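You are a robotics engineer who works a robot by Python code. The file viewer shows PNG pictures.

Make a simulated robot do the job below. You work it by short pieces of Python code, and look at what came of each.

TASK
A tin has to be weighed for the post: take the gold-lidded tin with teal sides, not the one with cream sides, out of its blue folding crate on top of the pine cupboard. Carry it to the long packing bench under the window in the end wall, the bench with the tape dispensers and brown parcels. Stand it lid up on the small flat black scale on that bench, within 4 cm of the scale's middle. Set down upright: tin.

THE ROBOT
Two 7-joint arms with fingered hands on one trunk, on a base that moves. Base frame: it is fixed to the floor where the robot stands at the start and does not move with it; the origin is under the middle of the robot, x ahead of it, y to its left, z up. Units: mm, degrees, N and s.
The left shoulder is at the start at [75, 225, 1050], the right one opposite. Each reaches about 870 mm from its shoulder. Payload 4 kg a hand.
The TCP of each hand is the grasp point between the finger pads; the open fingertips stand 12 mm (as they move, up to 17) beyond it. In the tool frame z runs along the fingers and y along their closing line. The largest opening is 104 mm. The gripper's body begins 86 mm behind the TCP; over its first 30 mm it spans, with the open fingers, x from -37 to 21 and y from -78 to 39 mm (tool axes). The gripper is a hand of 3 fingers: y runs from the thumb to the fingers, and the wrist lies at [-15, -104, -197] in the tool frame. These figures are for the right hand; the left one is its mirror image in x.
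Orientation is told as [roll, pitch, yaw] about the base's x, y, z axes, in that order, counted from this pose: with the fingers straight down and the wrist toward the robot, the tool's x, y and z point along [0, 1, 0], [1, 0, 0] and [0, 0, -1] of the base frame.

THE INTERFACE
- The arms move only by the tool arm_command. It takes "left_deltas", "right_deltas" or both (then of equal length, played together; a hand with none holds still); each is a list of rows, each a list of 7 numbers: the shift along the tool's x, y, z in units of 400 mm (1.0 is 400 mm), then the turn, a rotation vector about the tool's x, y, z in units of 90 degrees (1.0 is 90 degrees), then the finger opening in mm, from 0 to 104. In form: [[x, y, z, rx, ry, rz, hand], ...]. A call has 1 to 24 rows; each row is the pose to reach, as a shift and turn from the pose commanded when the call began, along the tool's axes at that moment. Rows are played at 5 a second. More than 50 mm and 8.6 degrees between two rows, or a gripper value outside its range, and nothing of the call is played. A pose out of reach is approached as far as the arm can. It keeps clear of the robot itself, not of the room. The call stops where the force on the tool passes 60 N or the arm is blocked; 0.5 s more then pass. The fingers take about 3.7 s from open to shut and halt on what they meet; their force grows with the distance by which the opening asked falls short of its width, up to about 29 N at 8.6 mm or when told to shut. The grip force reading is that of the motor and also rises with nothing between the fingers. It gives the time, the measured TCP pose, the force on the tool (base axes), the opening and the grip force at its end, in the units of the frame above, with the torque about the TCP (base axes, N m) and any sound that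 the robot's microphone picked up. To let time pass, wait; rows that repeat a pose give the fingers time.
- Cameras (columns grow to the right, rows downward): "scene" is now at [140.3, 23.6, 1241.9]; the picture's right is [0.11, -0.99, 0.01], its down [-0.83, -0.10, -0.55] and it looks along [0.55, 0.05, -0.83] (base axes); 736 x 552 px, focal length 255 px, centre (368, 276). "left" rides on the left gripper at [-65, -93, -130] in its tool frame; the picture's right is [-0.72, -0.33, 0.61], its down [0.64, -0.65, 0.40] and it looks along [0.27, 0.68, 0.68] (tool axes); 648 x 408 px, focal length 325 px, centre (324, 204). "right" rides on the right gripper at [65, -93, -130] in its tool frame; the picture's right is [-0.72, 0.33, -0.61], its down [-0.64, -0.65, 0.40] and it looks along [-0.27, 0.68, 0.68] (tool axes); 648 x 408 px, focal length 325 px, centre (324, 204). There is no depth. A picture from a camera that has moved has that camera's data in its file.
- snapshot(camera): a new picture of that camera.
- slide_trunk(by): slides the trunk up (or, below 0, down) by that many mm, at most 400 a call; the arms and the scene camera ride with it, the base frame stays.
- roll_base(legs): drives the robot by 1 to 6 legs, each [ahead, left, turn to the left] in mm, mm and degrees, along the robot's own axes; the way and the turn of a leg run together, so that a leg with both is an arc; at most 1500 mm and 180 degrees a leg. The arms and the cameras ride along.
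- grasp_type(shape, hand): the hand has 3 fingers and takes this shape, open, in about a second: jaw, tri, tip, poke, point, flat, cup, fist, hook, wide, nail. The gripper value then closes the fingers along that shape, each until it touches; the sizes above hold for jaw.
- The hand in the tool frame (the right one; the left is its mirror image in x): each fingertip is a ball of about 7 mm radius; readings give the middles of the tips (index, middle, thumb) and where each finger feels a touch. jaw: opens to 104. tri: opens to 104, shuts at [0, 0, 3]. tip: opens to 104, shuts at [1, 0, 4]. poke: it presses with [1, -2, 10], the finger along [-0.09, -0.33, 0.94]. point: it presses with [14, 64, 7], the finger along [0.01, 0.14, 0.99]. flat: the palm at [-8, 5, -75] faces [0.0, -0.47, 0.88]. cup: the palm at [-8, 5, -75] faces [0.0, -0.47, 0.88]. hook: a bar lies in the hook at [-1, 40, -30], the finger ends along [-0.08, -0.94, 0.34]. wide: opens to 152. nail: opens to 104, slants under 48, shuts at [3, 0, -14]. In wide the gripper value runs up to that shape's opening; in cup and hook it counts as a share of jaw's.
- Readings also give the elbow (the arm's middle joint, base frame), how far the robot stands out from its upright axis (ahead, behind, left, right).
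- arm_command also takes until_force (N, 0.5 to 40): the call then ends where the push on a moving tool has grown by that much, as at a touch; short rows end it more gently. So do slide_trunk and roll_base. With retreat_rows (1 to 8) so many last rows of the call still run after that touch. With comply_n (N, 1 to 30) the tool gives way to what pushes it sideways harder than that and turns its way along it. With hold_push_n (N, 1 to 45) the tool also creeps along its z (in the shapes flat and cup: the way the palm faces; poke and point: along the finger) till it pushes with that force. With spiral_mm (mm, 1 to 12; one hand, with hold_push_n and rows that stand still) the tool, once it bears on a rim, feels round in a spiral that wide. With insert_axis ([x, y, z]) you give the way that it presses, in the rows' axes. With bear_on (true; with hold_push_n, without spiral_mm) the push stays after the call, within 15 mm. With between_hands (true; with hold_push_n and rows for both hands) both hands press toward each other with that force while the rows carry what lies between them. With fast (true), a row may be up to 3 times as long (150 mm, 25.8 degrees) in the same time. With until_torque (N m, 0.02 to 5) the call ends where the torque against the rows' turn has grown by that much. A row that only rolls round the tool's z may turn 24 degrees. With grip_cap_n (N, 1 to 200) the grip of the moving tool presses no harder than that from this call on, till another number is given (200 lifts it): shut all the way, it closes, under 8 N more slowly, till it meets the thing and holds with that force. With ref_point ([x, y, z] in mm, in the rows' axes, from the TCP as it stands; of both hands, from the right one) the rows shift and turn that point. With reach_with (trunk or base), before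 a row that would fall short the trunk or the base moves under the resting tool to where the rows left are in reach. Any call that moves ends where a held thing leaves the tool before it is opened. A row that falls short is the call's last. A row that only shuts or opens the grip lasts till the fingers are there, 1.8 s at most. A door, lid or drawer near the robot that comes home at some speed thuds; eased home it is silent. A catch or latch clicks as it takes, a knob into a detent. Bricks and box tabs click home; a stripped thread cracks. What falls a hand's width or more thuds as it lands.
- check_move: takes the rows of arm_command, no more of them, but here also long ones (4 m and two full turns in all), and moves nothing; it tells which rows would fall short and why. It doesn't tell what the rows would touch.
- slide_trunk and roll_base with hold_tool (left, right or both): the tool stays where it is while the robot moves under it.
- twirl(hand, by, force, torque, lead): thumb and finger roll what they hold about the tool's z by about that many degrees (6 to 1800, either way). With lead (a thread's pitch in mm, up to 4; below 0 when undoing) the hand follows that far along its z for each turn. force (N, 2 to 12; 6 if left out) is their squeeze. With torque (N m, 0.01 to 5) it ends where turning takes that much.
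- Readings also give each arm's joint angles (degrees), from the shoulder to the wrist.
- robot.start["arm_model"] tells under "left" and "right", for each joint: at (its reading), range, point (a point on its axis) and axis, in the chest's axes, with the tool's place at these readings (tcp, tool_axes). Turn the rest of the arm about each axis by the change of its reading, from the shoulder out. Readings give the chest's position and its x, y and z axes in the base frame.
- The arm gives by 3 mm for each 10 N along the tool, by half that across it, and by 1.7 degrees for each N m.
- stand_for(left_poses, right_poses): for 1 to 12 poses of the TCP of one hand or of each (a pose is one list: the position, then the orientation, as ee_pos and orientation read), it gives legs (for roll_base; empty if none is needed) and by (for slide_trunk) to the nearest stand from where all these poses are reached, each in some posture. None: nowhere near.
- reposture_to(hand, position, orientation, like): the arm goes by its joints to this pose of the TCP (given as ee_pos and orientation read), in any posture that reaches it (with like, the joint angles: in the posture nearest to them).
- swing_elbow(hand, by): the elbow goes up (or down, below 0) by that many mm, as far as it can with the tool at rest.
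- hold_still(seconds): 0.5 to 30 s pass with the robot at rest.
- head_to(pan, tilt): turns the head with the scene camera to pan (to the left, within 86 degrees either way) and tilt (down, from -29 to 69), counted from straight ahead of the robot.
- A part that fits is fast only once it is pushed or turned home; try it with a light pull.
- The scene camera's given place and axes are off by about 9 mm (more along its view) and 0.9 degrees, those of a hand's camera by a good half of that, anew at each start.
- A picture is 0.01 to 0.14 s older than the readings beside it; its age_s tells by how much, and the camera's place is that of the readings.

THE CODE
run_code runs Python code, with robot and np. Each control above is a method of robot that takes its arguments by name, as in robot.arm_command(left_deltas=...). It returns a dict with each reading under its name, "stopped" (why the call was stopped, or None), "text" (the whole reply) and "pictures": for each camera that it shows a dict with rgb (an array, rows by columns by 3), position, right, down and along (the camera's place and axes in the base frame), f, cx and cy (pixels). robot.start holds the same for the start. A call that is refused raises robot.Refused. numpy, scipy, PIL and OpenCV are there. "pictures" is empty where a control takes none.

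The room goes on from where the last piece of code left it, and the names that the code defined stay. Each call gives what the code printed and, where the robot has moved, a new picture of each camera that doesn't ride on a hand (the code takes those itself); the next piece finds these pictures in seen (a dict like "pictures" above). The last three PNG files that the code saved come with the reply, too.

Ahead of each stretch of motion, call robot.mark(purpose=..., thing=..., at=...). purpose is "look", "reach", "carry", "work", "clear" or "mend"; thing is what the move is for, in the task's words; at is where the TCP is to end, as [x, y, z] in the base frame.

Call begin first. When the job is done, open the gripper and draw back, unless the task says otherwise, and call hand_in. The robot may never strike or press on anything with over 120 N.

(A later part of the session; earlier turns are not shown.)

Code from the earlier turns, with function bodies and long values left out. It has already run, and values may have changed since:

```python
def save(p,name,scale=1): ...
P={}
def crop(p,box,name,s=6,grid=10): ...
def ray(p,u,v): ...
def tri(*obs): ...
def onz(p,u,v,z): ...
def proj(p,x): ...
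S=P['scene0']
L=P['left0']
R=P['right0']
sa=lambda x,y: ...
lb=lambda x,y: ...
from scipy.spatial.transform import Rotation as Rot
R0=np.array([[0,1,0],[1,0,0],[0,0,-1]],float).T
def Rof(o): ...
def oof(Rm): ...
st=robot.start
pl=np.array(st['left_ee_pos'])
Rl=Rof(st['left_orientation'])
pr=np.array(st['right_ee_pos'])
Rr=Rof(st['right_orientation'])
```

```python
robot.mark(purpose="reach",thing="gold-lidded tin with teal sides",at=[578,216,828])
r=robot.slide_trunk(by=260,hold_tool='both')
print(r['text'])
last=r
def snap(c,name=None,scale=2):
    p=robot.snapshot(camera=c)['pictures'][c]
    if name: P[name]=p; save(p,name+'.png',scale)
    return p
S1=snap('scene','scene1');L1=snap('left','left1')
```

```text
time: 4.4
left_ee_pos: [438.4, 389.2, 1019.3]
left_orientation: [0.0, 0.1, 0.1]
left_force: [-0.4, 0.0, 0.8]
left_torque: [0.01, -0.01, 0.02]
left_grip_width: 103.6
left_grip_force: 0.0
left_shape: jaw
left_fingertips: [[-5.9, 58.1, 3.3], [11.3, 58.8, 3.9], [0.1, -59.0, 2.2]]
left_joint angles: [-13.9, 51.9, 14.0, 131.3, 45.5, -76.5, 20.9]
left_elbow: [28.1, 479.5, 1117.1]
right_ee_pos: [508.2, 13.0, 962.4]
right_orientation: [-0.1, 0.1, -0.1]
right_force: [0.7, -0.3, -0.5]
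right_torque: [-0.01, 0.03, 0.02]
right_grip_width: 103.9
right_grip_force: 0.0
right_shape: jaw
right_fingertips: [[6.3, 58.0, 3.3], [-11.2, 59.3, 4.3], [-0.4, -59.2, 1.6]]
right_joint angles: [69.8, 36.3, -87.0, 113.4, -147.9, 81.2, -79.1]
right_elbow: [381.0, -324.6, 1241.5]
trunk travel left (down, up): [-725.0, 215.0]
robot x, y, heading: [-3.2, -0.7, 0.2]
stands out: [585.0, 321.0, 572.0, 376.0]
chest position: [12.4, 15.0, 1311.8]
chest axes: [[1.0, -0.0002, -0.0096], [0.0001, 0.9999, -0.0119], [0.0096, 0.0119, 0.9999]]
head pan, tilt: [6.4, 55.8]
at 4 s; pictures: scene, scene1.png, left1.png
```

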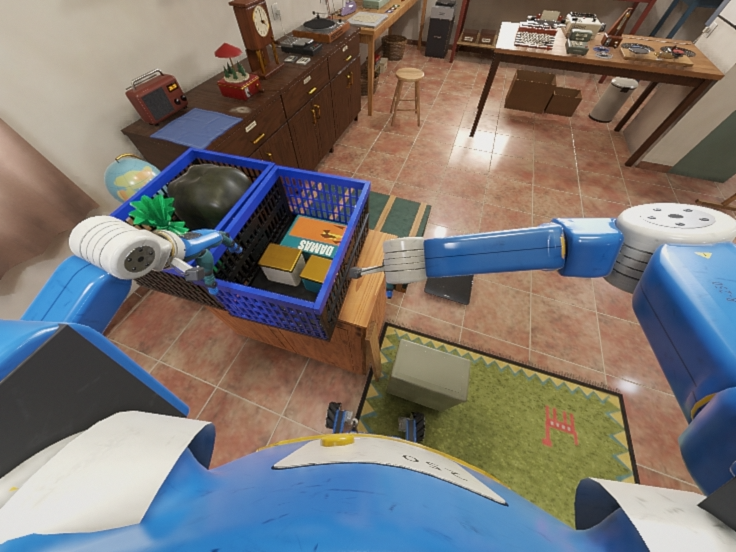

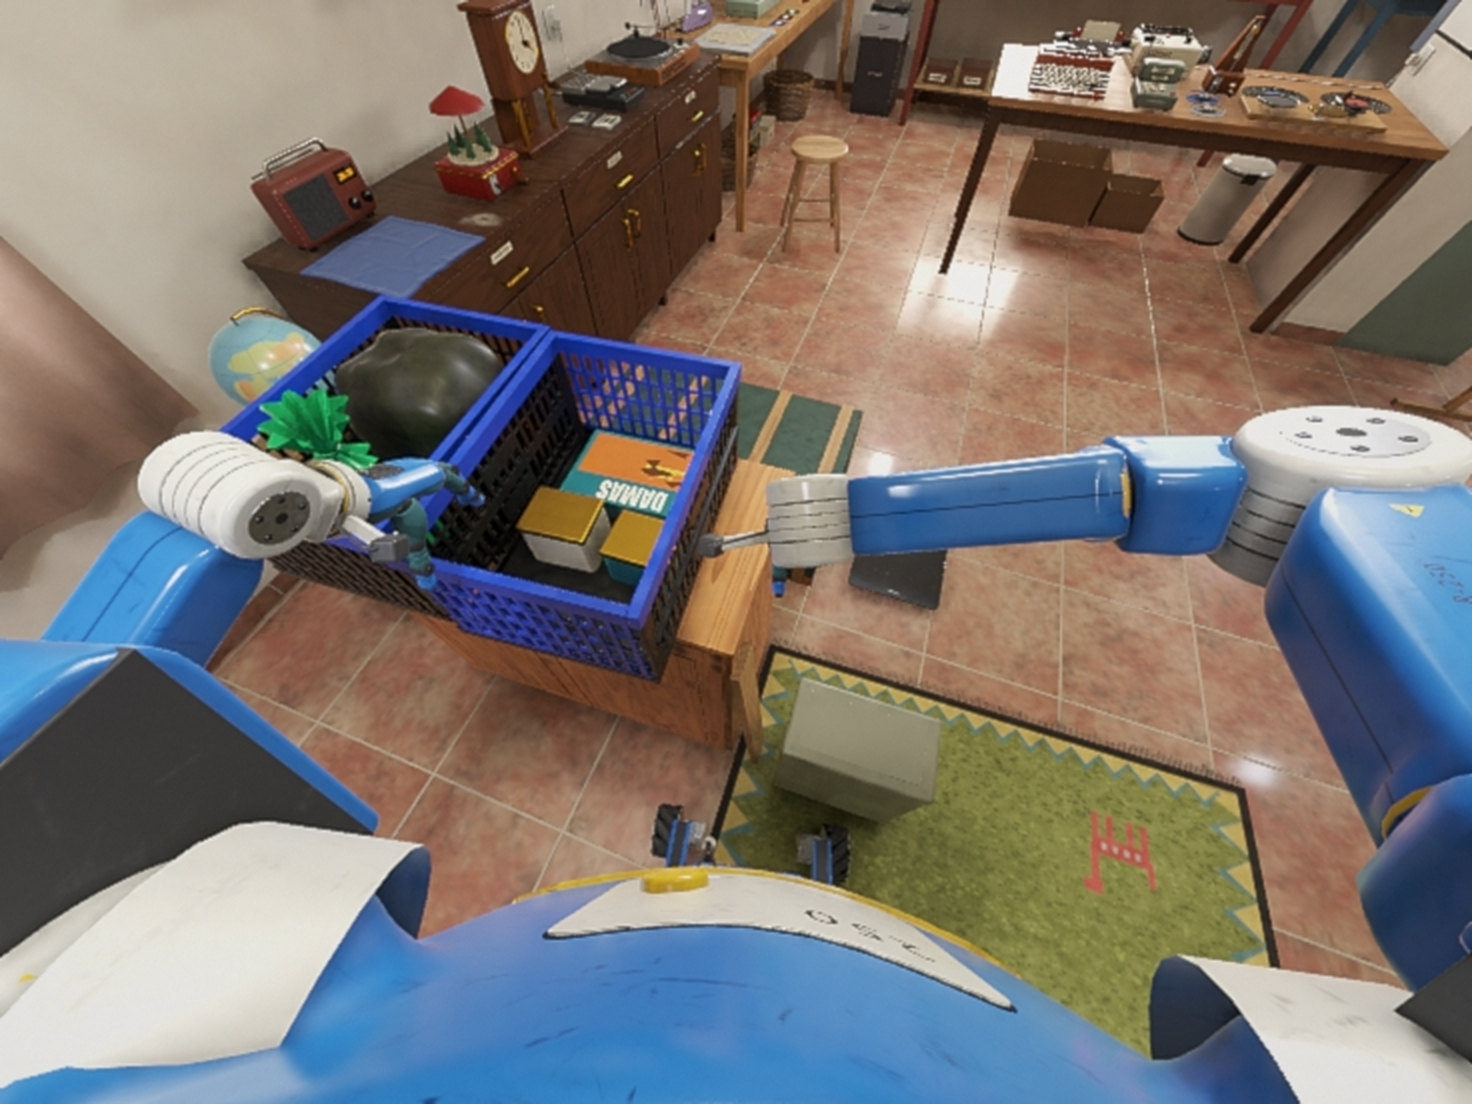

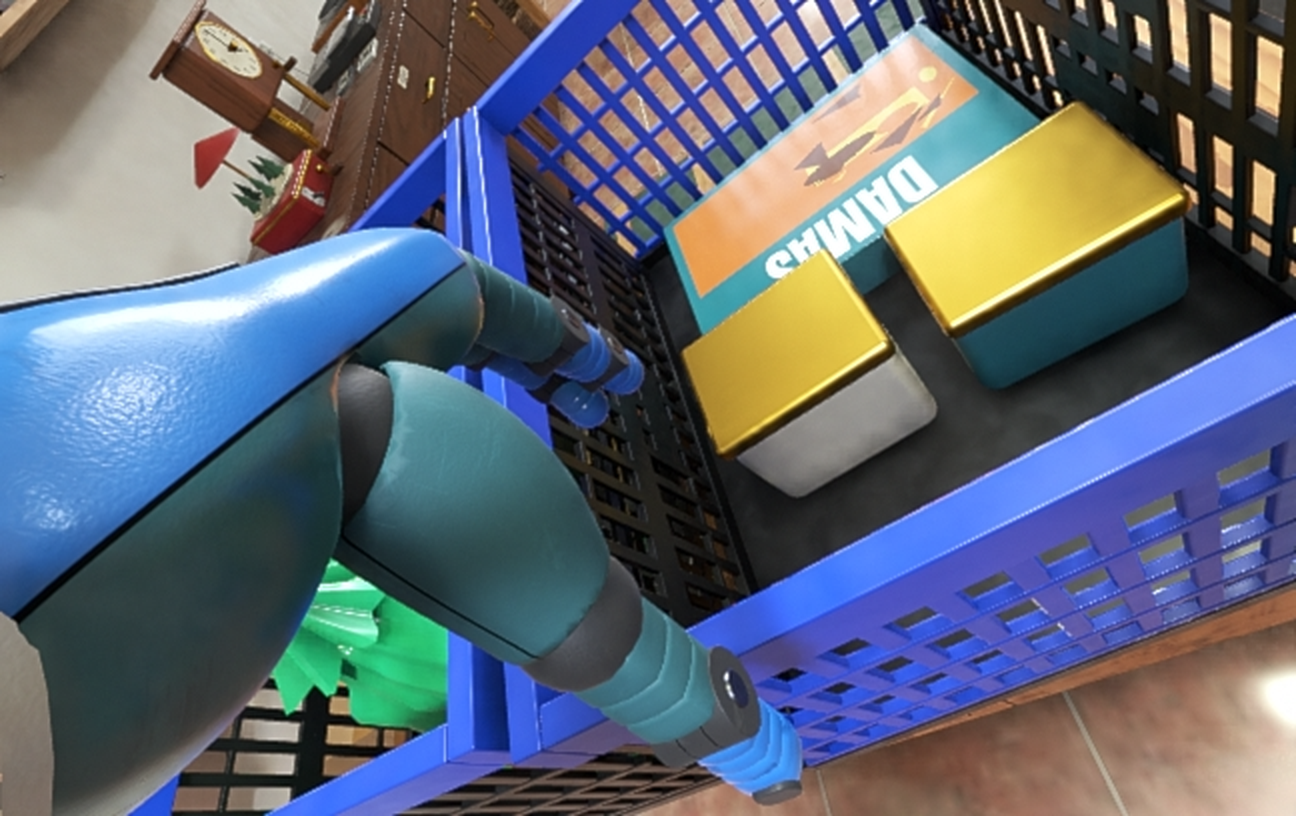

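```python
AM=robot.start['arm_model']
def fk(hand,q,r):
    m=AM[hand];T=np.eye(4);pts=[]
    for i in range(7):
        p=np.array(m['point'][i]);a=np.array(m['axis'][i]);a=a/np.linalg.norm(a)
        pts.append(T[:3,:3]@p+T[:3,3])
        Rm=Rot.from_rotvec(a*np.radians(q[i]-m['at'][i])).as_matrix()
        E=np.eye(4);E[:3,:3]=Rm;E[:3,3]=p-Rm@p;T=T@E
    tcp=T[:3,:3]@np.array(m['tcp'])+T[:3,3];Rt=T[:3,:3]@np.array(m['tool_axes']).T
    C=np.array(r['chest axes']).T;c=np.array(r['chest position'])
    return C@tcp+c,C@Rt,[C@p+c for p in pts]
def ik(hand,q,r,pos,Rm,n=60):
    q=np.array(q,float)
    for it in range(n):
        p,Rt,_=fk(hand,q,r)
        e=np.r_[pos-p,Rot.from_matrix(Rm@Rt.T).as_rotvec()*300]
        if np.linalg.norm(e)<0.05:break
        if np.linalg.norm(e)>15:e*=15/np.linalg.norm(e)
        J=np.zeros((6,7))
        for i in range(7):
            q2=q.copy();q2[i]+=0.01;p2,R2,_=fk(hand,q2,r)
            J[:,i]=np.r_[p2-p,Rot.from_matrix(R2@Rt.T).as_rotvec()*300]/0.01
        q+=J.T@np.linalg.solve(J@J.T+1e-3*np.eye(6),e)
    return q
p,Rt,pts=fk('left',last['left_joint angles'],last);print(p,oof(Rt),pts[3],pts[5])
q=last['left_joint angles']
for pos,o in [([578,235,1000],[-15,0,-11.7]),([578,220,900],[-15,0,-11.7]),([578,218,828],[-15,0,-11.7])]:
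    q=ik('left',q,last,np.array(pos,float),Rof(o));p,Rt,pts=fk('left',q,last)
    print(q.round(0),p.round(0),'elbow',pts[3].round(0),'wrist',pts[5].round(0),'cam',(p+Rt@[-82,-93,-130]).round(0))
crop(S1,(200,150,400,350),'a.png',7)
```

```text
[ 430.53112612  380.56715102 1022.99566715] [ 0.65166572 -0.57724599  0.0662182 ] [  33.17583964  483.33603197 1116.73180021] [ 324.09495349  393.33154216 1219.3621322 ]
[ 19.  40.  -9. 105.  51. -73.  17.] [ 578.  235. 1000.] elbow [ 202.  421. 1084.] wrist [ 489.  320. 1187.] cam [ 478.  209. 1147.]
[ 14.  34. -14.  96.  45. -61.  11.] [578. 220. 900.] elbow [ 182.  395. 1055.] wrist [ 489.  305. 1087.] cam [ 478.  194. 1047.]
[ 13.  30. -17.  85.  45. -52.   5.] [578. 218. 828.] elbow [ 177.  376. 1041.] wrist [ 489.  303. 1015.] cam [478. 192. 975.]
at 4 s; pictures: a.png
```

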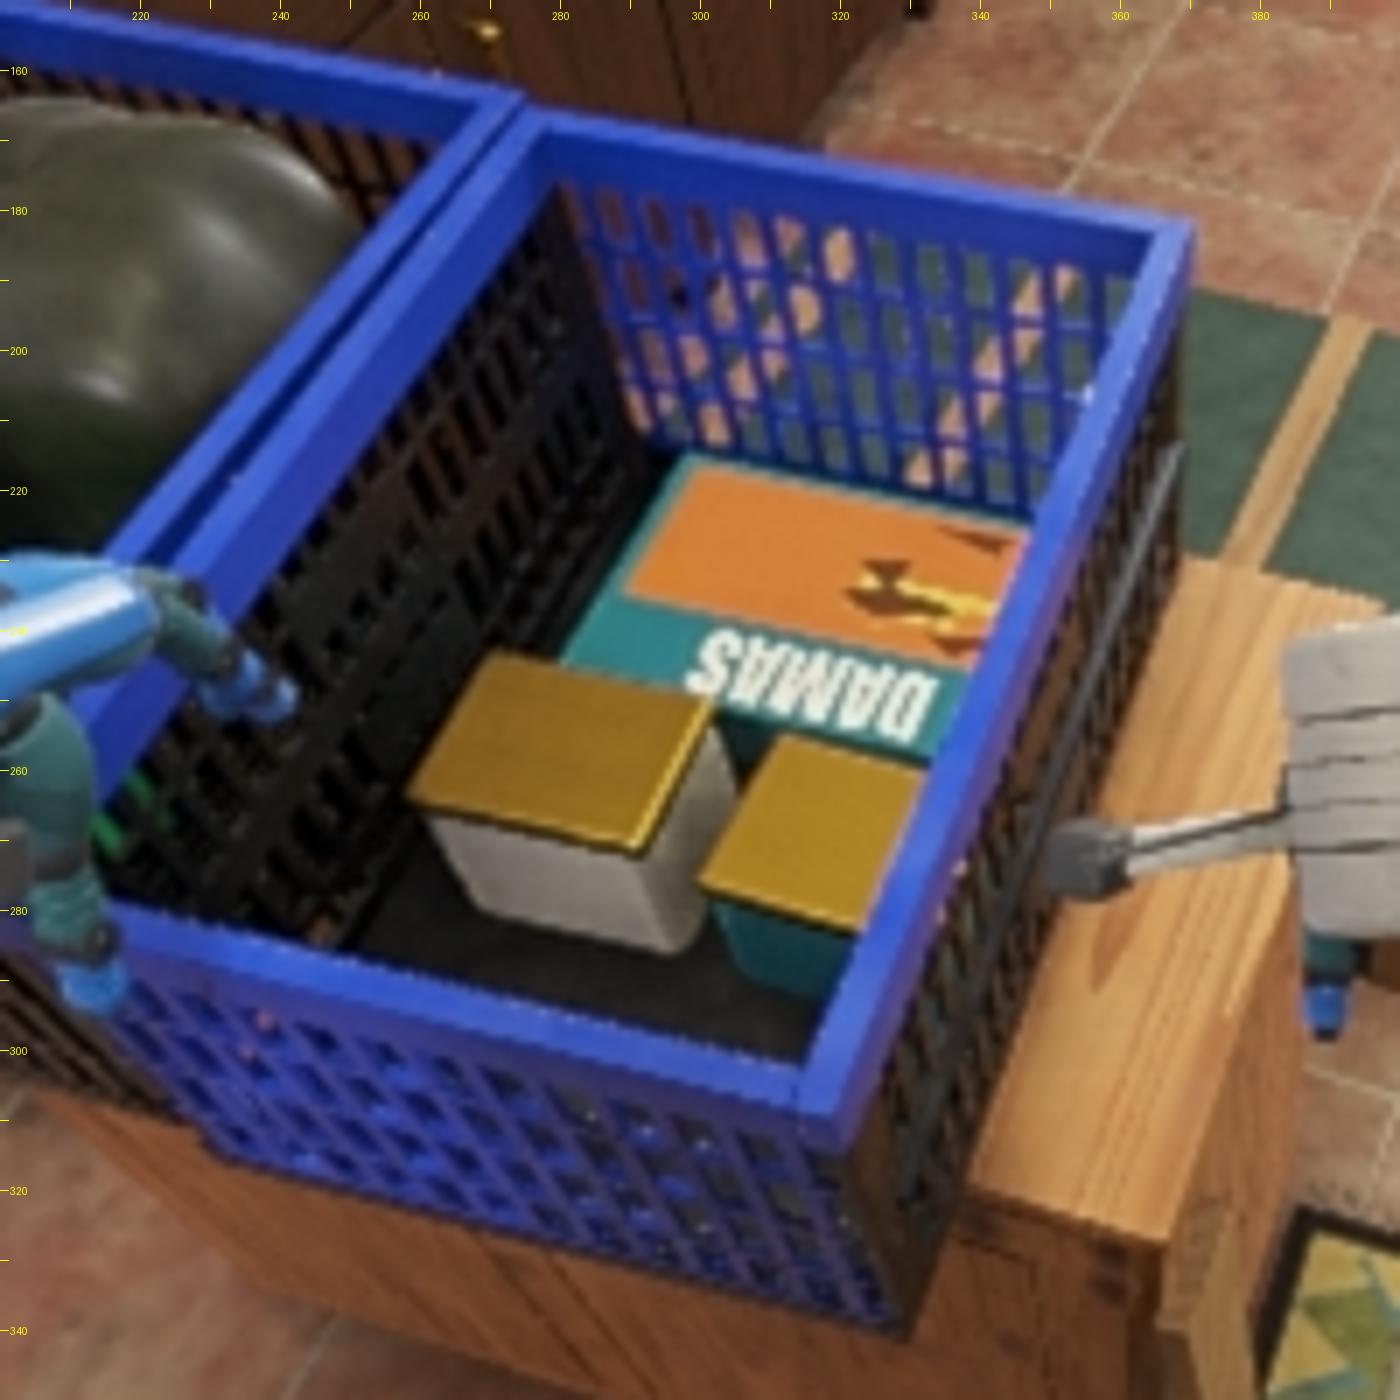

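```python
s1=lambda x,y:(S1,200+x/7,150+y/7)
print('teal NL',tri(sa(918,805),lb(778,828),s1(700,880)))
print('teal FL',tri(sa(1005,688),lb(612,572),s1(783,735)))
print('rim NR',tri(sa(988,873),s1(828,1112)),'FR',tri(sa(1403,177),s1(1193,222)),'FL in',tri(sa(785,118),s1(548,133),(L,239,56)))
print('near inner',onz(*s1(110,900),985),onz(*s1(803,1070),985),'right inner',onz(*s1(1155,235),985))
def ik_elbow(hand,q,r,pos,Rm,ez,n=200):
    q=np.array(q,float)
    for it in range(n):
        p,Rt,pts=fk(hand,q,r)
        e=np.r_[pos-p,Rot.from_matrix(Rm@Rt.T).as_rotvec()*300,ez-pts[3][2]]
        if np.linalg.norm(e)<0.05:break
        if np.linalg.norm(e)>15:e*=15/np.linalg.norm(e)
        J=np.zeros((7,7))
        for i in range(7):
            q2=q.copy();q2[i]+=0.01;p2,R2,pt2=fk(hand,q2,r)
            J[:,i]=np.r_[p2-p,Rot.from_matrix(R2@Rt.T).as_rotvec()*300,pt2[3][2]-pts[3][2]]/0.01
        q+=J.T@np.linalg.solve(J@J.T+1e-3*np.eye(7),e)
    return q
q0=np.array(last['left_joint angles'])
OG=[-13,0,-11.7]
q1=ik_elbow('left',q0,last,np.array([575,230,1020.]),Rof(OG),1260)
print(q1.round(1))
for t in np.linspace(0,1,9):
    p,Rt,pts=fk('left',q0+(q1-q0)*t,last);print(p.round(0),oof(Rt).round(0),'thumb',(p+Rt@[0,-60,10]).round(0),'fing',(p+Rt@[0,60,10]).round(0),'elb',pts[3].round(0))
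q=q1
for pos in [[578,220,900],[578,218,828]]:
    q=ik('left',q,last,np.array(pos,float),Rof(OG));p,Rt,pts=fk('left',q,last)
    print(q.round(0),p.round(0),'elbow',pts[3].round(0),'wrist',pts[5].round(0),'cam',(p+Rt@[-82,-93,-130]).round(0))
```

```text
teal NL (array([551.9, 277.3, 842.7]), [1.3, 2.5, 2.0])
teal FL (array([634.8, 259.7, 844.3]), [1.7, 1.6, 2.0])
rim NR (array([382.6, 159.6, 984.9]), [0.6, 0.6]) FR (array([834. ,  91.4, 992.9]), [0.9, 0.9]) FL in (array([876.6, 406.9, 983.8]), [3.0, 2.1, 2.1])
near inner [432.9 418.9 985. ] [396.6 170.3 985. ] right inner [833.3 107.7 985. ]
[ 43.1  73.1 -52.9 109.1  64.6 -44.8  42.6]
[ 431.  381. 1023.] [ 1. -1.  0.] thumb [ 371.  381. 1012.] fing [ 491.  381. 1014.] elb [  33.  483. 1117.]
[ 461.  337. 1022.] [-3. -2. -5.] thumb [ 402.  342. 1010.] fing [ 521.  332. 1014.] elb [  70.  490. 1123.]
[ 485.  299. 1021.] [-6. -2. -9.] thumb [ 426.  307. 1009.] fing [ 545.  289. 1014.] elb [ 104.  496. 1133.]
[ 504.  267. 1021.] [ -8.  -2. -12.] thumb [ 445.  277. 1008.] fing [ 563.  253. 1013.] elb [ 135.  499. 1147.]
[ 519.  242. 1019.] [-10.  -2. -14.] thumb [ 461.  255. 1007.] fing [ 577.  226. 1012.] elb [ 163.  502. 1165.]
[ 533.  226. 1018.] [-11.  -2. -15.] thumb [ 475.  240. 1007.] fing [ 590.  209. 1010.] elb [ 188.  504. 1186.]
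[ 546.  219. 1017.] [-12.  -1. -15.] thumb [ 488.  232. 1006.] fing [ 604.  201. 1008.] elb [ 208.  505. 1209.]
[ 560.  220. 1017.] [-13.  -0. -14.] thumb [ 501.  233. 1007.] fing [ 618.  204. 1008.] elb [ 224.  505. 1234.]
[ 575.  230. 1020.] [-13.  -0. -12.] thumb [ 516.  240. 1010.] fing [ 633.  216. 1010.] elb [ 235.  505. 1260.]
[ 36.  62. -58.  98.  52. -36.  43.] [578. 220. 900.] elbow [ 243.  479. 1193.] wrist [ 488.  299. 1089.] cam [ 477.  189. 1045.]
[ 34.  55. -61.  87.  49. -29.  41.] [578. 218. 828.] elbow [ 245.  456. 1155.] wrist [ 488.  297. 1017.] cam [477. 187. 973.]
at 4 s; pictures: none, as the robot has not moved
```

```python
def brief(r,h=('left',)):
    print('stopped:',r['stopped'],'t',r.get('time'))
    for s in h:
        for k in ['ee_pos','orientation','force','torque','grip_width','grip_force','fingertips','joint angles','elbow']:
            print(' ',s,k,r.get(s+'_'+k))
    for k in r:
        if 'touch' in k or 'sound' in k or k in('robot x, y, heading','stands out','chest position'):print(' ',k,r[k])
q1=ik_elbow('left',q0,last,np.array([570,226,1032.]),Rof(OG),1275)
robot.mark(purpose="reach",thing="gold-lidded tin with teal sides",at=[580,216,826])
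r=robot.reposture_to(hand='left',position=[576,232,1028],orientation=OG,like=[float(x) for x in q1]);last=r
print(r['text'])
L2=snap('left','left2');S2=snap('scene');P['scene2']=S2
```

```text
time: 7.7
left_ee_pos: [576.5, 231.8, 1028.3]
left_orientation: [-13.2, 0.0, -11.7]
left_force: [0.0, 0.2, 0.0]
left_torque: [-0.05, -0.04, 0.0]
left_grip_width: 103.6
left_grip_force: 0.1
left_shape: jaw
left_fingertips: [[-5.9, 58.1, 3.3], [11.3, 58.8, 3.9], [0.1, -59.0, 2.2]]
left_joint angles: [44.5, 74.4, -54.1, 112.1, 62.7, -45.4, 46.1]
left_elbow: [231.4, 505.1, 1270.5]
right_ee_pos: [509.1, 13.8, 963.4]
right_orientation: [-0.1, 0.1, -0.1]
right_force: [0.2, 0.4, 0.7]
right_torque: [0.01, -0.02, 0.0]
right_grip_width: 103.9
right_grip_force: 0.0
right_shape: jaw
right_fingertips: [[6.3, 58.0, 3.3], [-11.2, 59.3, 4.3], [-0.4, -59.2, 1.6]]
right_joint angles: [69.7, 36.2, -87.1, 113.4, -148.1, 81.2, -79.0]
right_elbow: [385.3, -323.2, 1241.2]
trunk travel left (down, up): [-725.0, 215.0]
robot x, y, heading: [-3.2, -0.7, 0.2]
stands out: [656.0, 321.0, 589.0, 376.0]
chest position: [13.3, 14.4, 1314.5]
chest axes: [[0.9999, -0.0002, -0.0103], [0.0001, 0.9999, -0.0118], [0.0103, 0.0118, 0.9999]]
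head pan, tilt: [6.4, 55.8]
at 8 s; pictures: scene, left2.png
```

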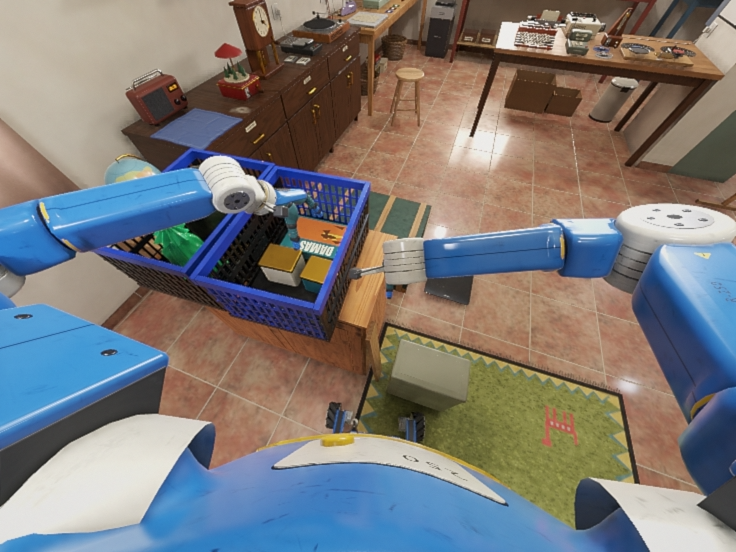

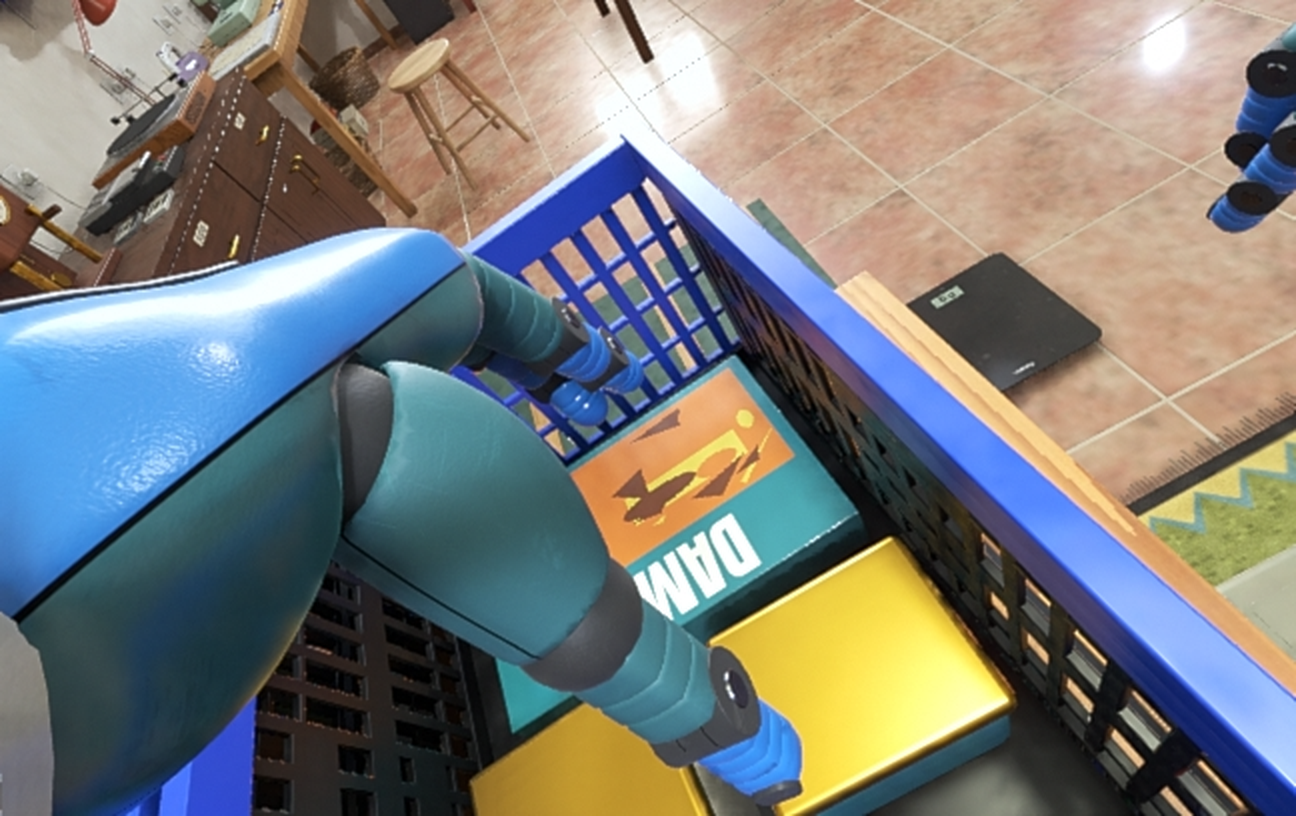

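```python
crop(L2,(320,160,540,408),'b.png',6)
crop(L2,(260,150,420,408),'a.png',6)
l2=lambda x,y:(L2,x/2,y/2)
print('FR',tri(lb(1088,256),l2(892,536)))
print('NR',tri(lb(1364,492),l2(1013,697)))
print('orange NR',tri(lb(846,232),l2(795,456)))
print('box NR',onz(*l2(860,515),806),onz(*l2(680,622),806))
print('rim FR inner',tri(l2(625,141),s1(1155,235)), onz(*l2(1296,790),985),onz(*l2(625,141),985))
```

```text
FR (array([607.2, 156.8, 849.5]), [1.0, 1.0])
NR (array([525.6, 173.1, 846.9]), [0.7, 0.7])
orange NR (array([704.2, 151.8, 808.5]), [1.1, 1.1])
box NR [647.4 152.5 806. ] [672.3 275.2 806. ]
rim FR inner (array([844.3, 109. , 977.2]), [0.3, 0.3]) [464.1 168.1 985. ] [829.8 113.5 985. ]
at 8 s; pictures: b.png, a.png
```

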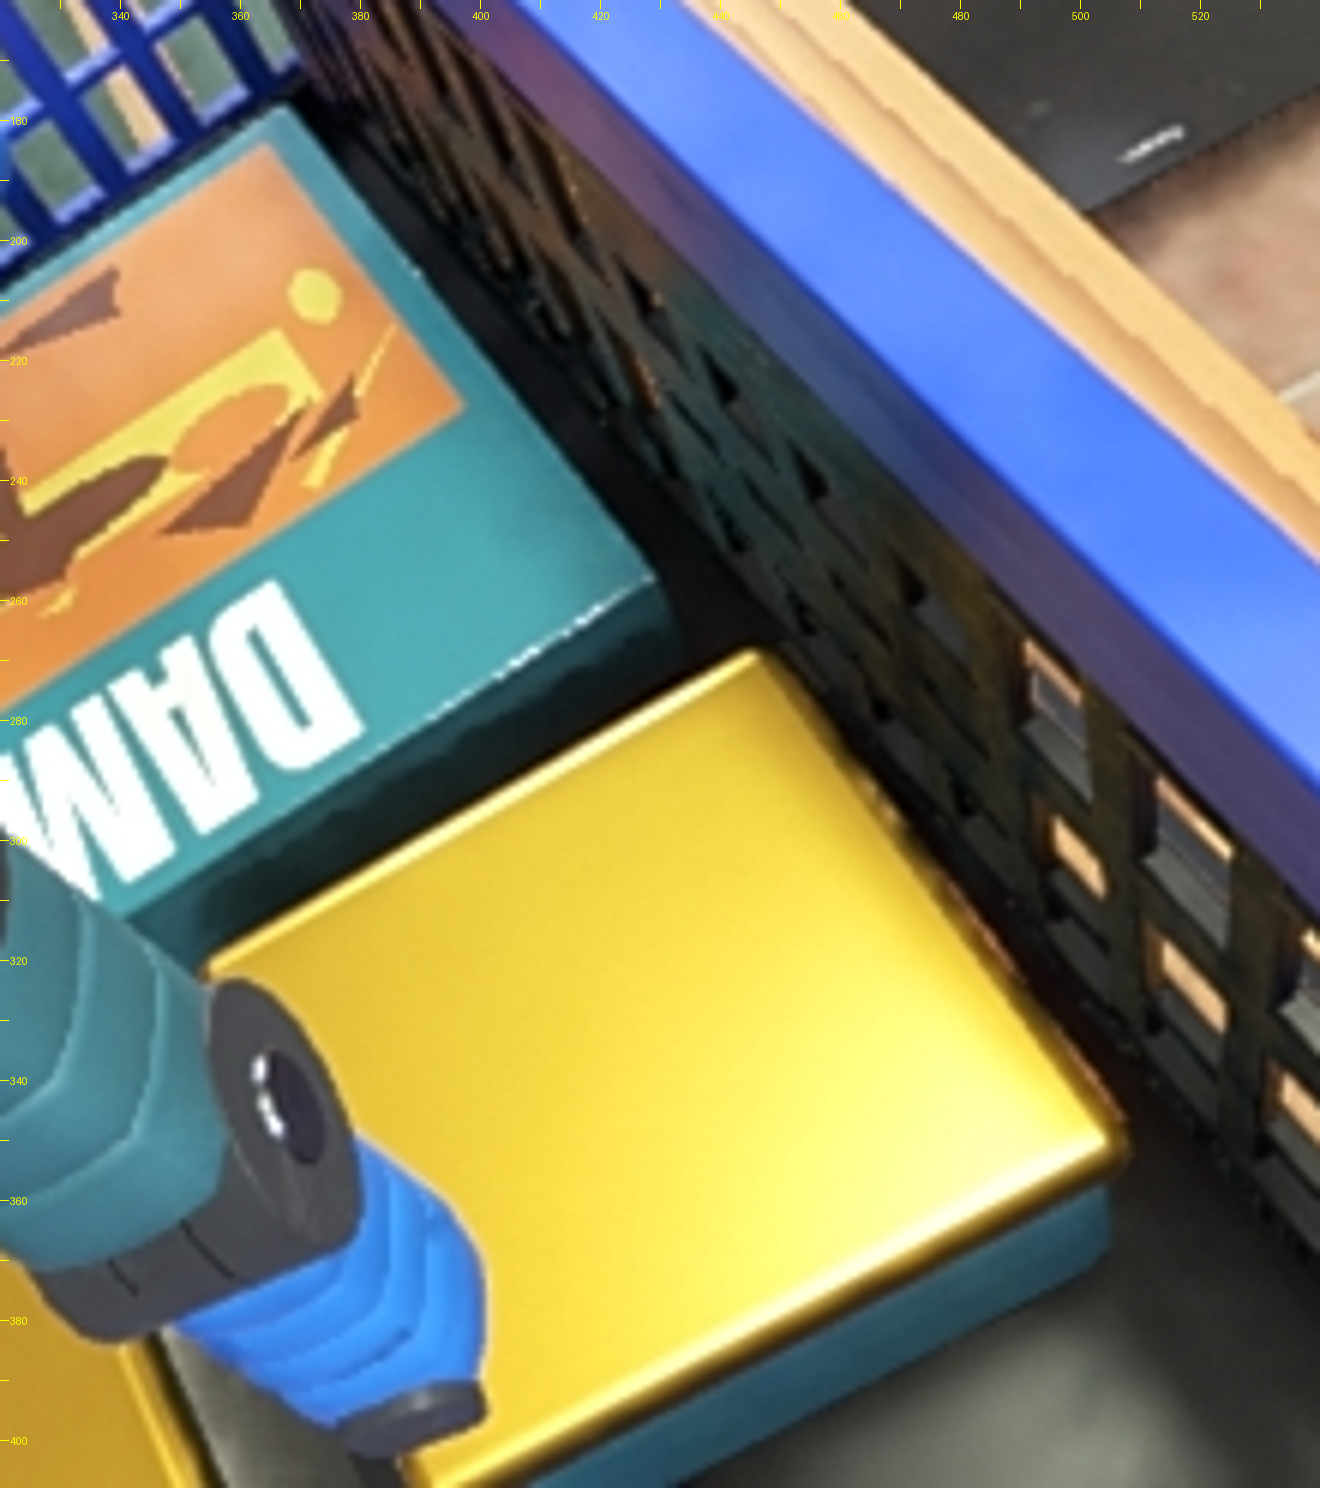

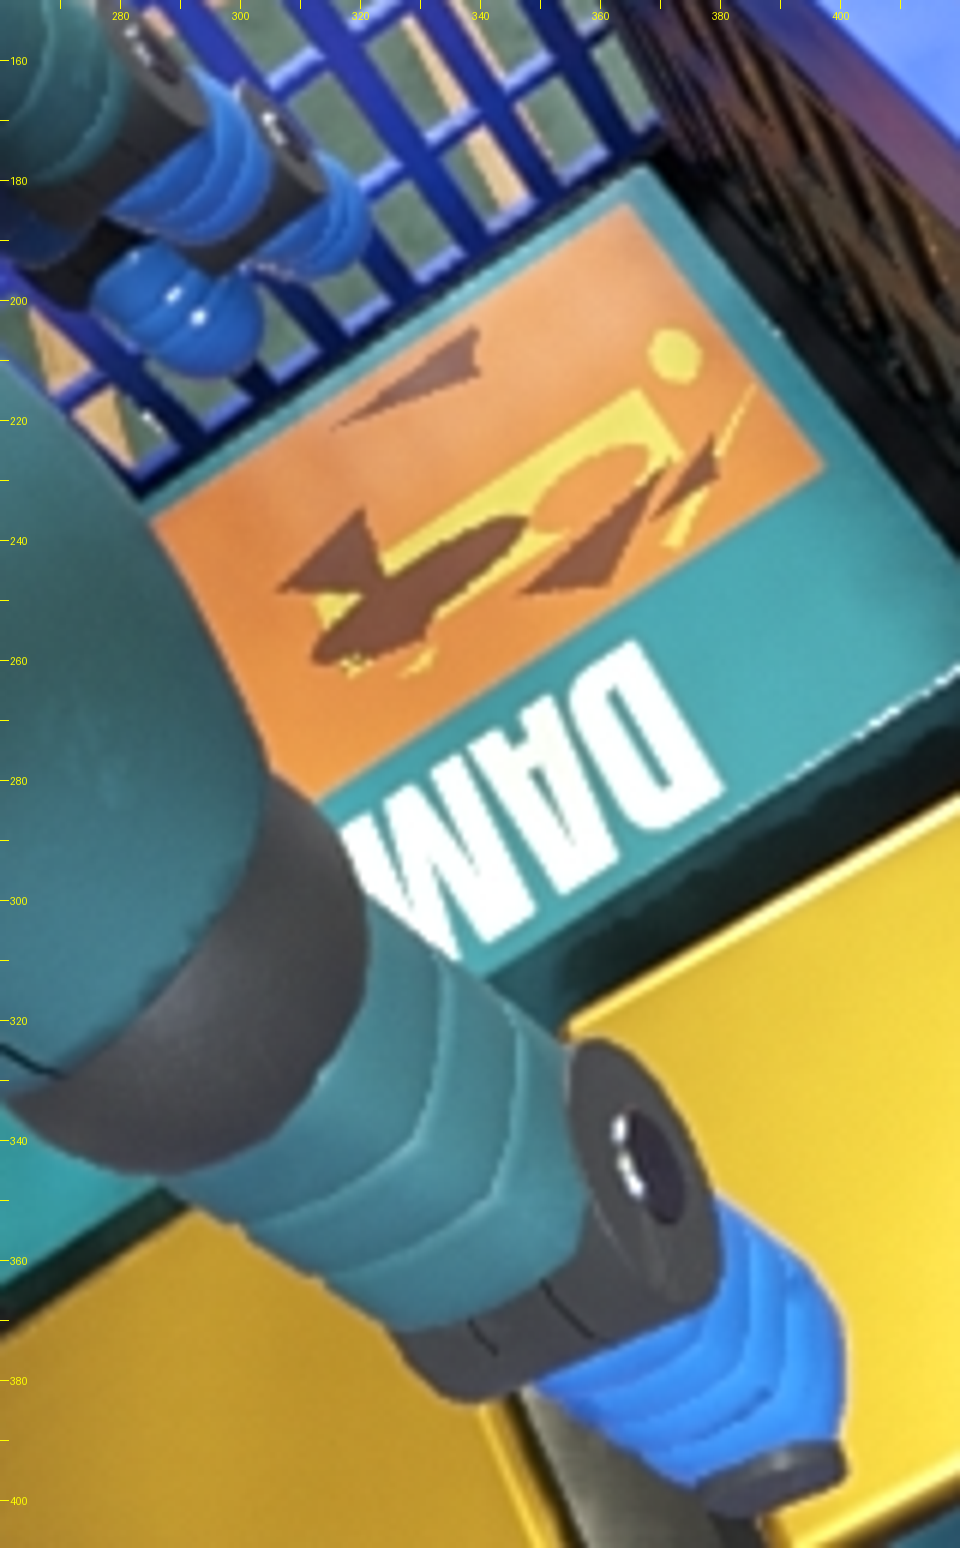

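```python
from scipy.spatial.transform import Slerp
CMD={'left':(np.array([576,232,1028.]),Rof(OG)),'right':(np.array(last['right_ee_pos']),Rof(last['right_orientation']))}
def rows_from(hand,poses,grip):
    p0,Ra=CMD[hand];out=[]
    for i,(p,Rm) in enumerate(poses):
        g=grip[i] if hasattr(grip,'__len__') else grip
        out.append([float(x) for x in np.r_[Ra.T@(np.array(p)-p0)/400,np.degrees(Rot.from_matrix(Ra.T@Rm).as_rotvec())/90,g]])
    return out
def ease(n):
    t=np.arange(1,n+1)/n
    return 0.5*t+0.5*(3*t*t-2*t**3)
def line(hand,p1,R1,n,ctrl=None):
    p0,Ra=CMD[hand];p1=np.array(p1,float);out=[]
    rv=Rot.from_matrix(R1@Ra.T).as_rotvec()
    for s in ease(n):
        if ctrl is None: p=p0+(p1-p0)*s
        else:
            pts=[p0]+[np.array(c,float) for c in ctrl]+[p1]
            while len(pts)>1: pts=[a+(b-a)*s for a,b in zip(pts,pts[1:])]
            p=pts[0]
        out.append((p,Rot.from_rotvec(rv*s).as_matrix()@Ra))
    return out
def play(left=None,right=None,gl=104,gr=104,**kw):
    global last
    a={}
    if left:a['left_deltas']=rows_from('left',left,gl)
    if right:a['right_deltas']=rows_from('right',right,gr)
    r=robot.arm_command(**a,**kw);last=r
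    for h,ps in (('left',left),('right',right)):
        if ps: CMD[h]=ps[-1] if not r['stopped'] else (np.array(r[h+'_ee_pos']),Rof(r[h+'_orientation']))
    return r
r=play(left=line('left',[575,220,872],Rof(OG),8));brief(r)
L3=snap('left','left3');S3=snap('scene');crop(S3,(60,130,400,370),'a.png',4)
```

```text
stopped: None t 9.7
  left ee_pos [575.1, 220.8, 871.6]
  left orientation [-13.1, 0.0, -11.7]
  left force [0.7, -1.0, -0.3]
  left torque [0.0, -0.01, 0.01]
  left grip_width 103.6
  left grip_force 0.0
  left fingertips [[-5.9, 58.1, 3.3], [11.3, 58.8, 3.9], [0.1, -59.0, 2.2]]
  left joint angles [34.7, 59.7, -59.8, 96.8, 46.0, -34.1, 46.6]
  left elbow [236.7, 468.2, 1179.0]
  robot x, y, heading [-3.2, -0.6, 0.2]
  stands out [656.0, 321.0, 558.0, 376.0]
  chest position [13.6, 14.2, 1315.0]
at 10 s; pictures: scene, left3.png, a.png
```

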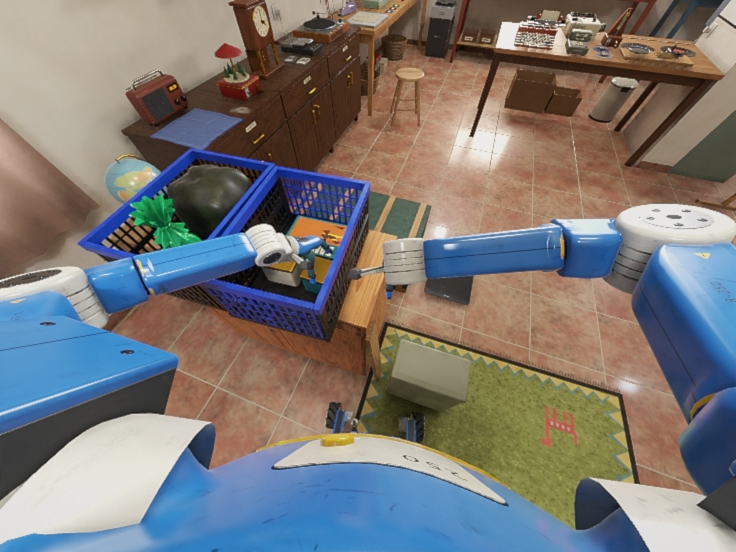

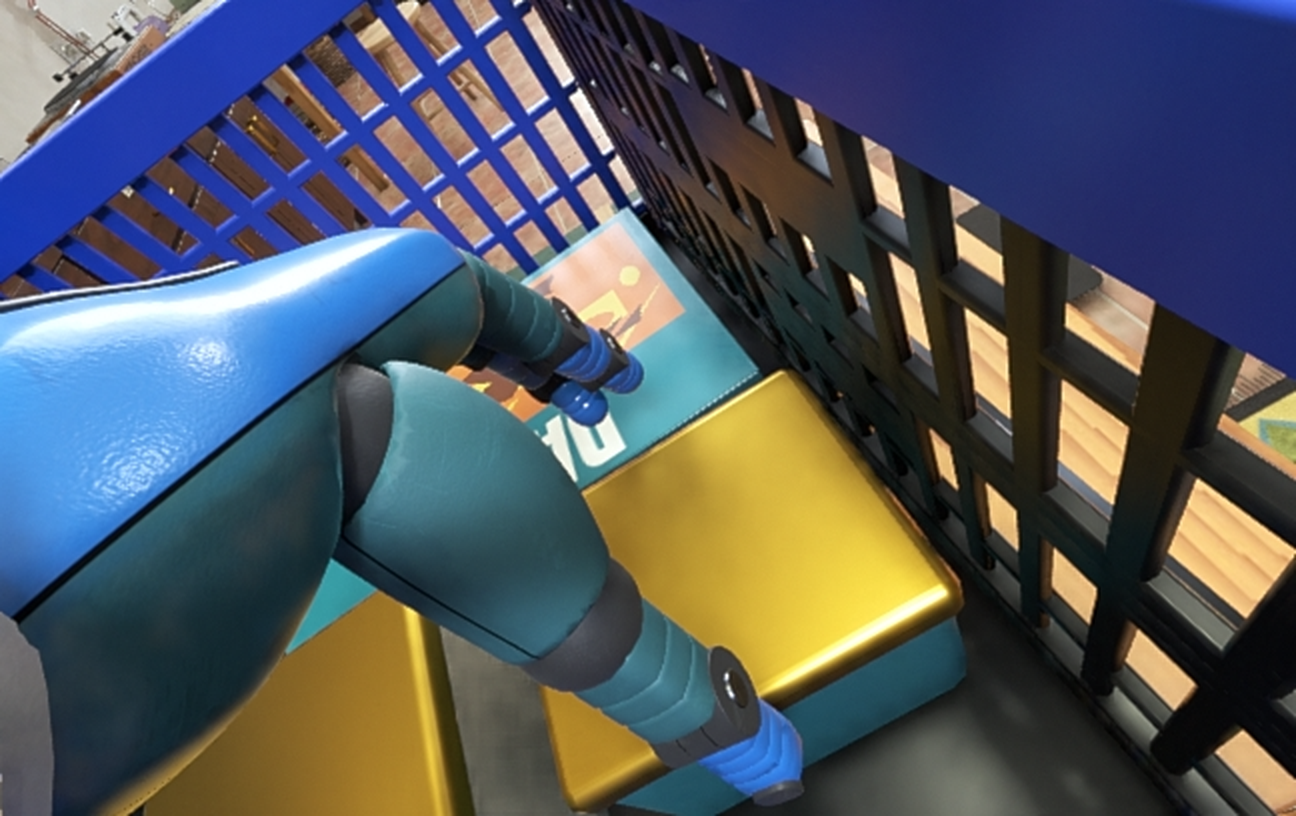

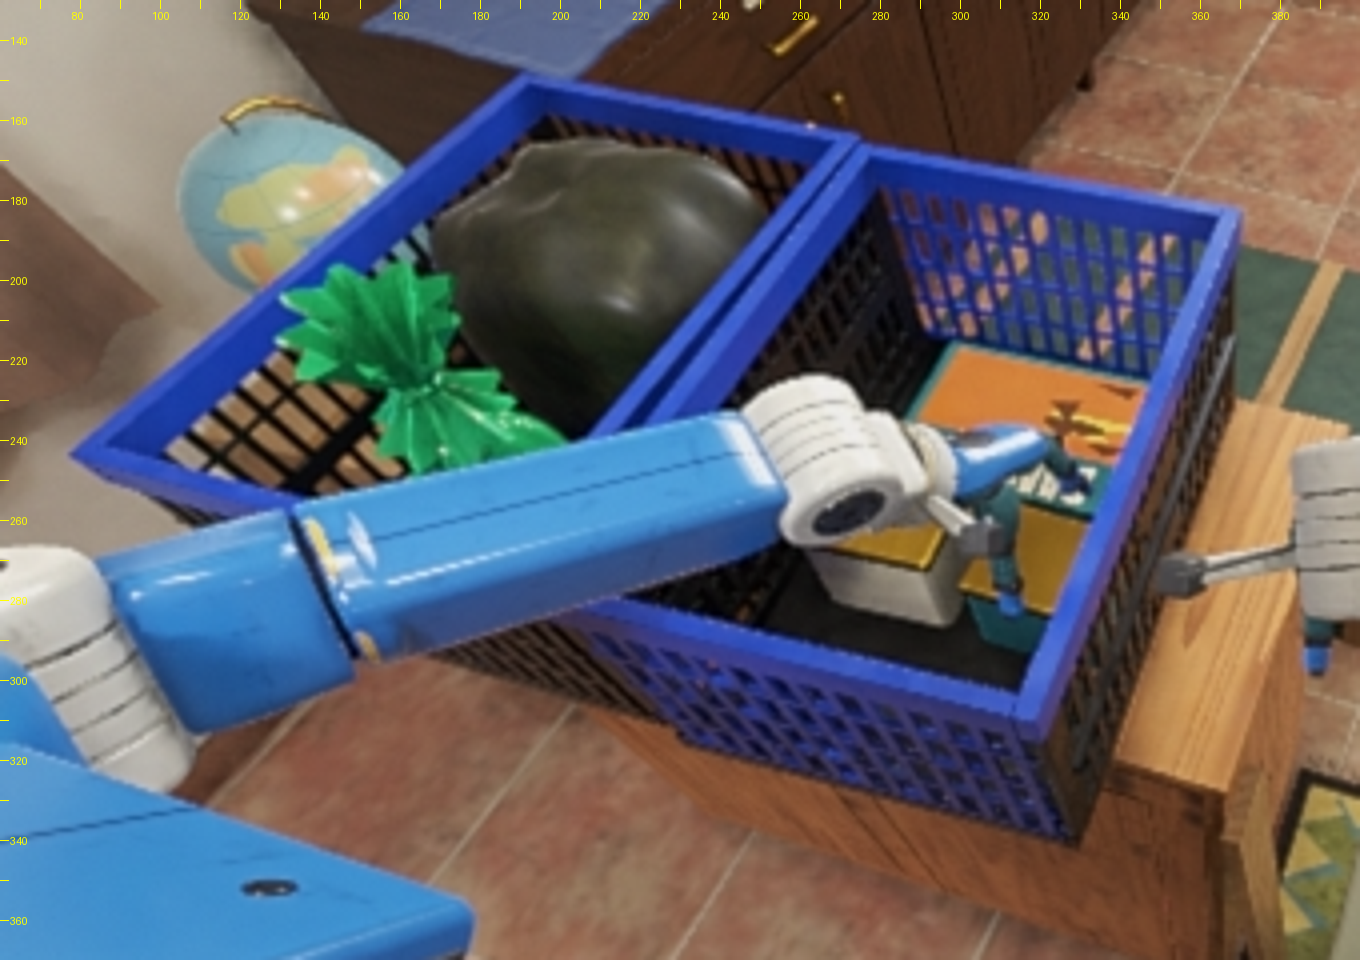

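```python
l3=lambda x,y:(L3,x/2,y/2)
def cor(o): return (o[0],o[1]-0.7,o[2]+3.7)
for f in (lambda o:o,cor):
    print('FR',tri(f(lb(1088,256)),f(l2(892,536)),f(l3(787,368))))
    print('NR',tri(f(lb(1364,492)),f(l2(1013,699)),f(l3(955,590))))
    print('NL',tri(f(lb(778,828)),f(l2(782,818)),f(l3(572,803))))
    for z in (843,847):
        cs=[onz(*f(l3(*q)),z) for q in [(787,368),(955,590),(572,803),(583,488)]]
        print(z,cs,(cs[0]+cs[2])/2)
p,Rt,pts=fk('left',last['left_joint angles'],last)
q=ik('left',last['left_joint angles'],last,p+[0,0,-48],Rt);p2,_,pts=fk('left',q,last)
off=np.array(last['left_ee_pos'])-p
w=pts[5]+off;e=pts[3]
a=np.array([396.6,170.3,985]);b=np.array([432.9,418.9,985]);u=(b-a)/np.linalg.norm(b-a)
print(w,e,min(np.linalg.norm(np.cross(w+(e-w)*t-a,u)) for t in np.linspace(0,1,50)))
```

```text
FR (array([607. , 157.3, 849.9]), [1.3, 0.8, 0.8])
NR (array([524.9, 174.6, 848.9]), [1.4, 0.4, 1.2])
NL (array([547.7, 280.1, 848.3]), [2.4, 1.5, 1.2])
843 [array([612.4, 156. , 843. ]), array([527. , 174.5, 843. ]), array([550.5, 283.8, 843. ]), array([631.7, 234.9, 843. ])] [581.45 219.9  843.  ]
847 [array([609.2, 157.2, 847. ]), array([525.9, 175.3, 847. ]), array([548.8, 282. , 847. ]), array([628. , 234.2, 847. ])] [579.  219.6 847. ]
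FR (array([605.2, 159.9, 848.9]), [1.4, 1.0, 0.5])
NR (array([524. , 176.3, 846.6]), [1.5, 0.5, 1.1])
NL (array([547.1, 282.8, 845.2]), [2.6, 1.2, 1.4])
843 [array([610.4, 158.3, 843. ]), array([526. , 176.1, 843. ]), array([549.2, 284.9, 843. ]), array([629.5, 236.7, 843. ])] [579.8 221.6 843. ]
847 [array([607.3, 159.5, 847. ]), array([524.9, 176.9, 847. ]), array([547.6, 283.1, 847. ]), array([625.9, 236. , 847. ])] [577.45 221.3  847.  ]
[ 483.11115207  298.1040371  1012.31590889] [ 242.32432928  457.14712547 1156.40366157] 56.42239944871628
at 10 s; pictures: none, as the robot has not moved
```

```python
robot.mark(purpose="reach",thing="gold-lidded tin with teal sides",at=[577,220,827])
r=play(left=line('left',[577,220,827],Rof(OG),5),until_force=3);brief(r)
L4=snap('left','left4');S4=snap('scene');crop(S4,(160,180,400,350),'a.png',5)
```

```text
stopped: stopped in row 5 (left hand): the force on the tool changed by as much as was asked; the commanded pose now lies on the row's line, as far along as the tool got t 12.0
  left ee_pos [576.6, 220.2, 838.7]
  left orientation [-13.1, 0.0, -11.7]
  left force [-0.1, -0.5, 0.4]
  left torque [0.03, -0.01, -0.02]
  left grip_width 99.2
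  left grip_force 0.0
  left fingertips [[-5.8, 59.0, 2.3], [11.3, 58.8, 3.9], [0.1, -59.0, 2.2]]
  left joint angles [33.0, 56.1, -60.3, 91.6, 44.4, -31.1, 44.9]
  left elbow [238.3, 460.4, 1161.4]
  left_touch [None, None, [-1.0, -44.8, -15.4]]
  robot x, y, heading [-3.2, -0.6, 0.2]
  stands out [657.0, 321.0, 547.0, 376.0]
  chest position [13.3, 14.3, 1315.0]
at 12 s; pictures: scene, left4.png, a.png
```

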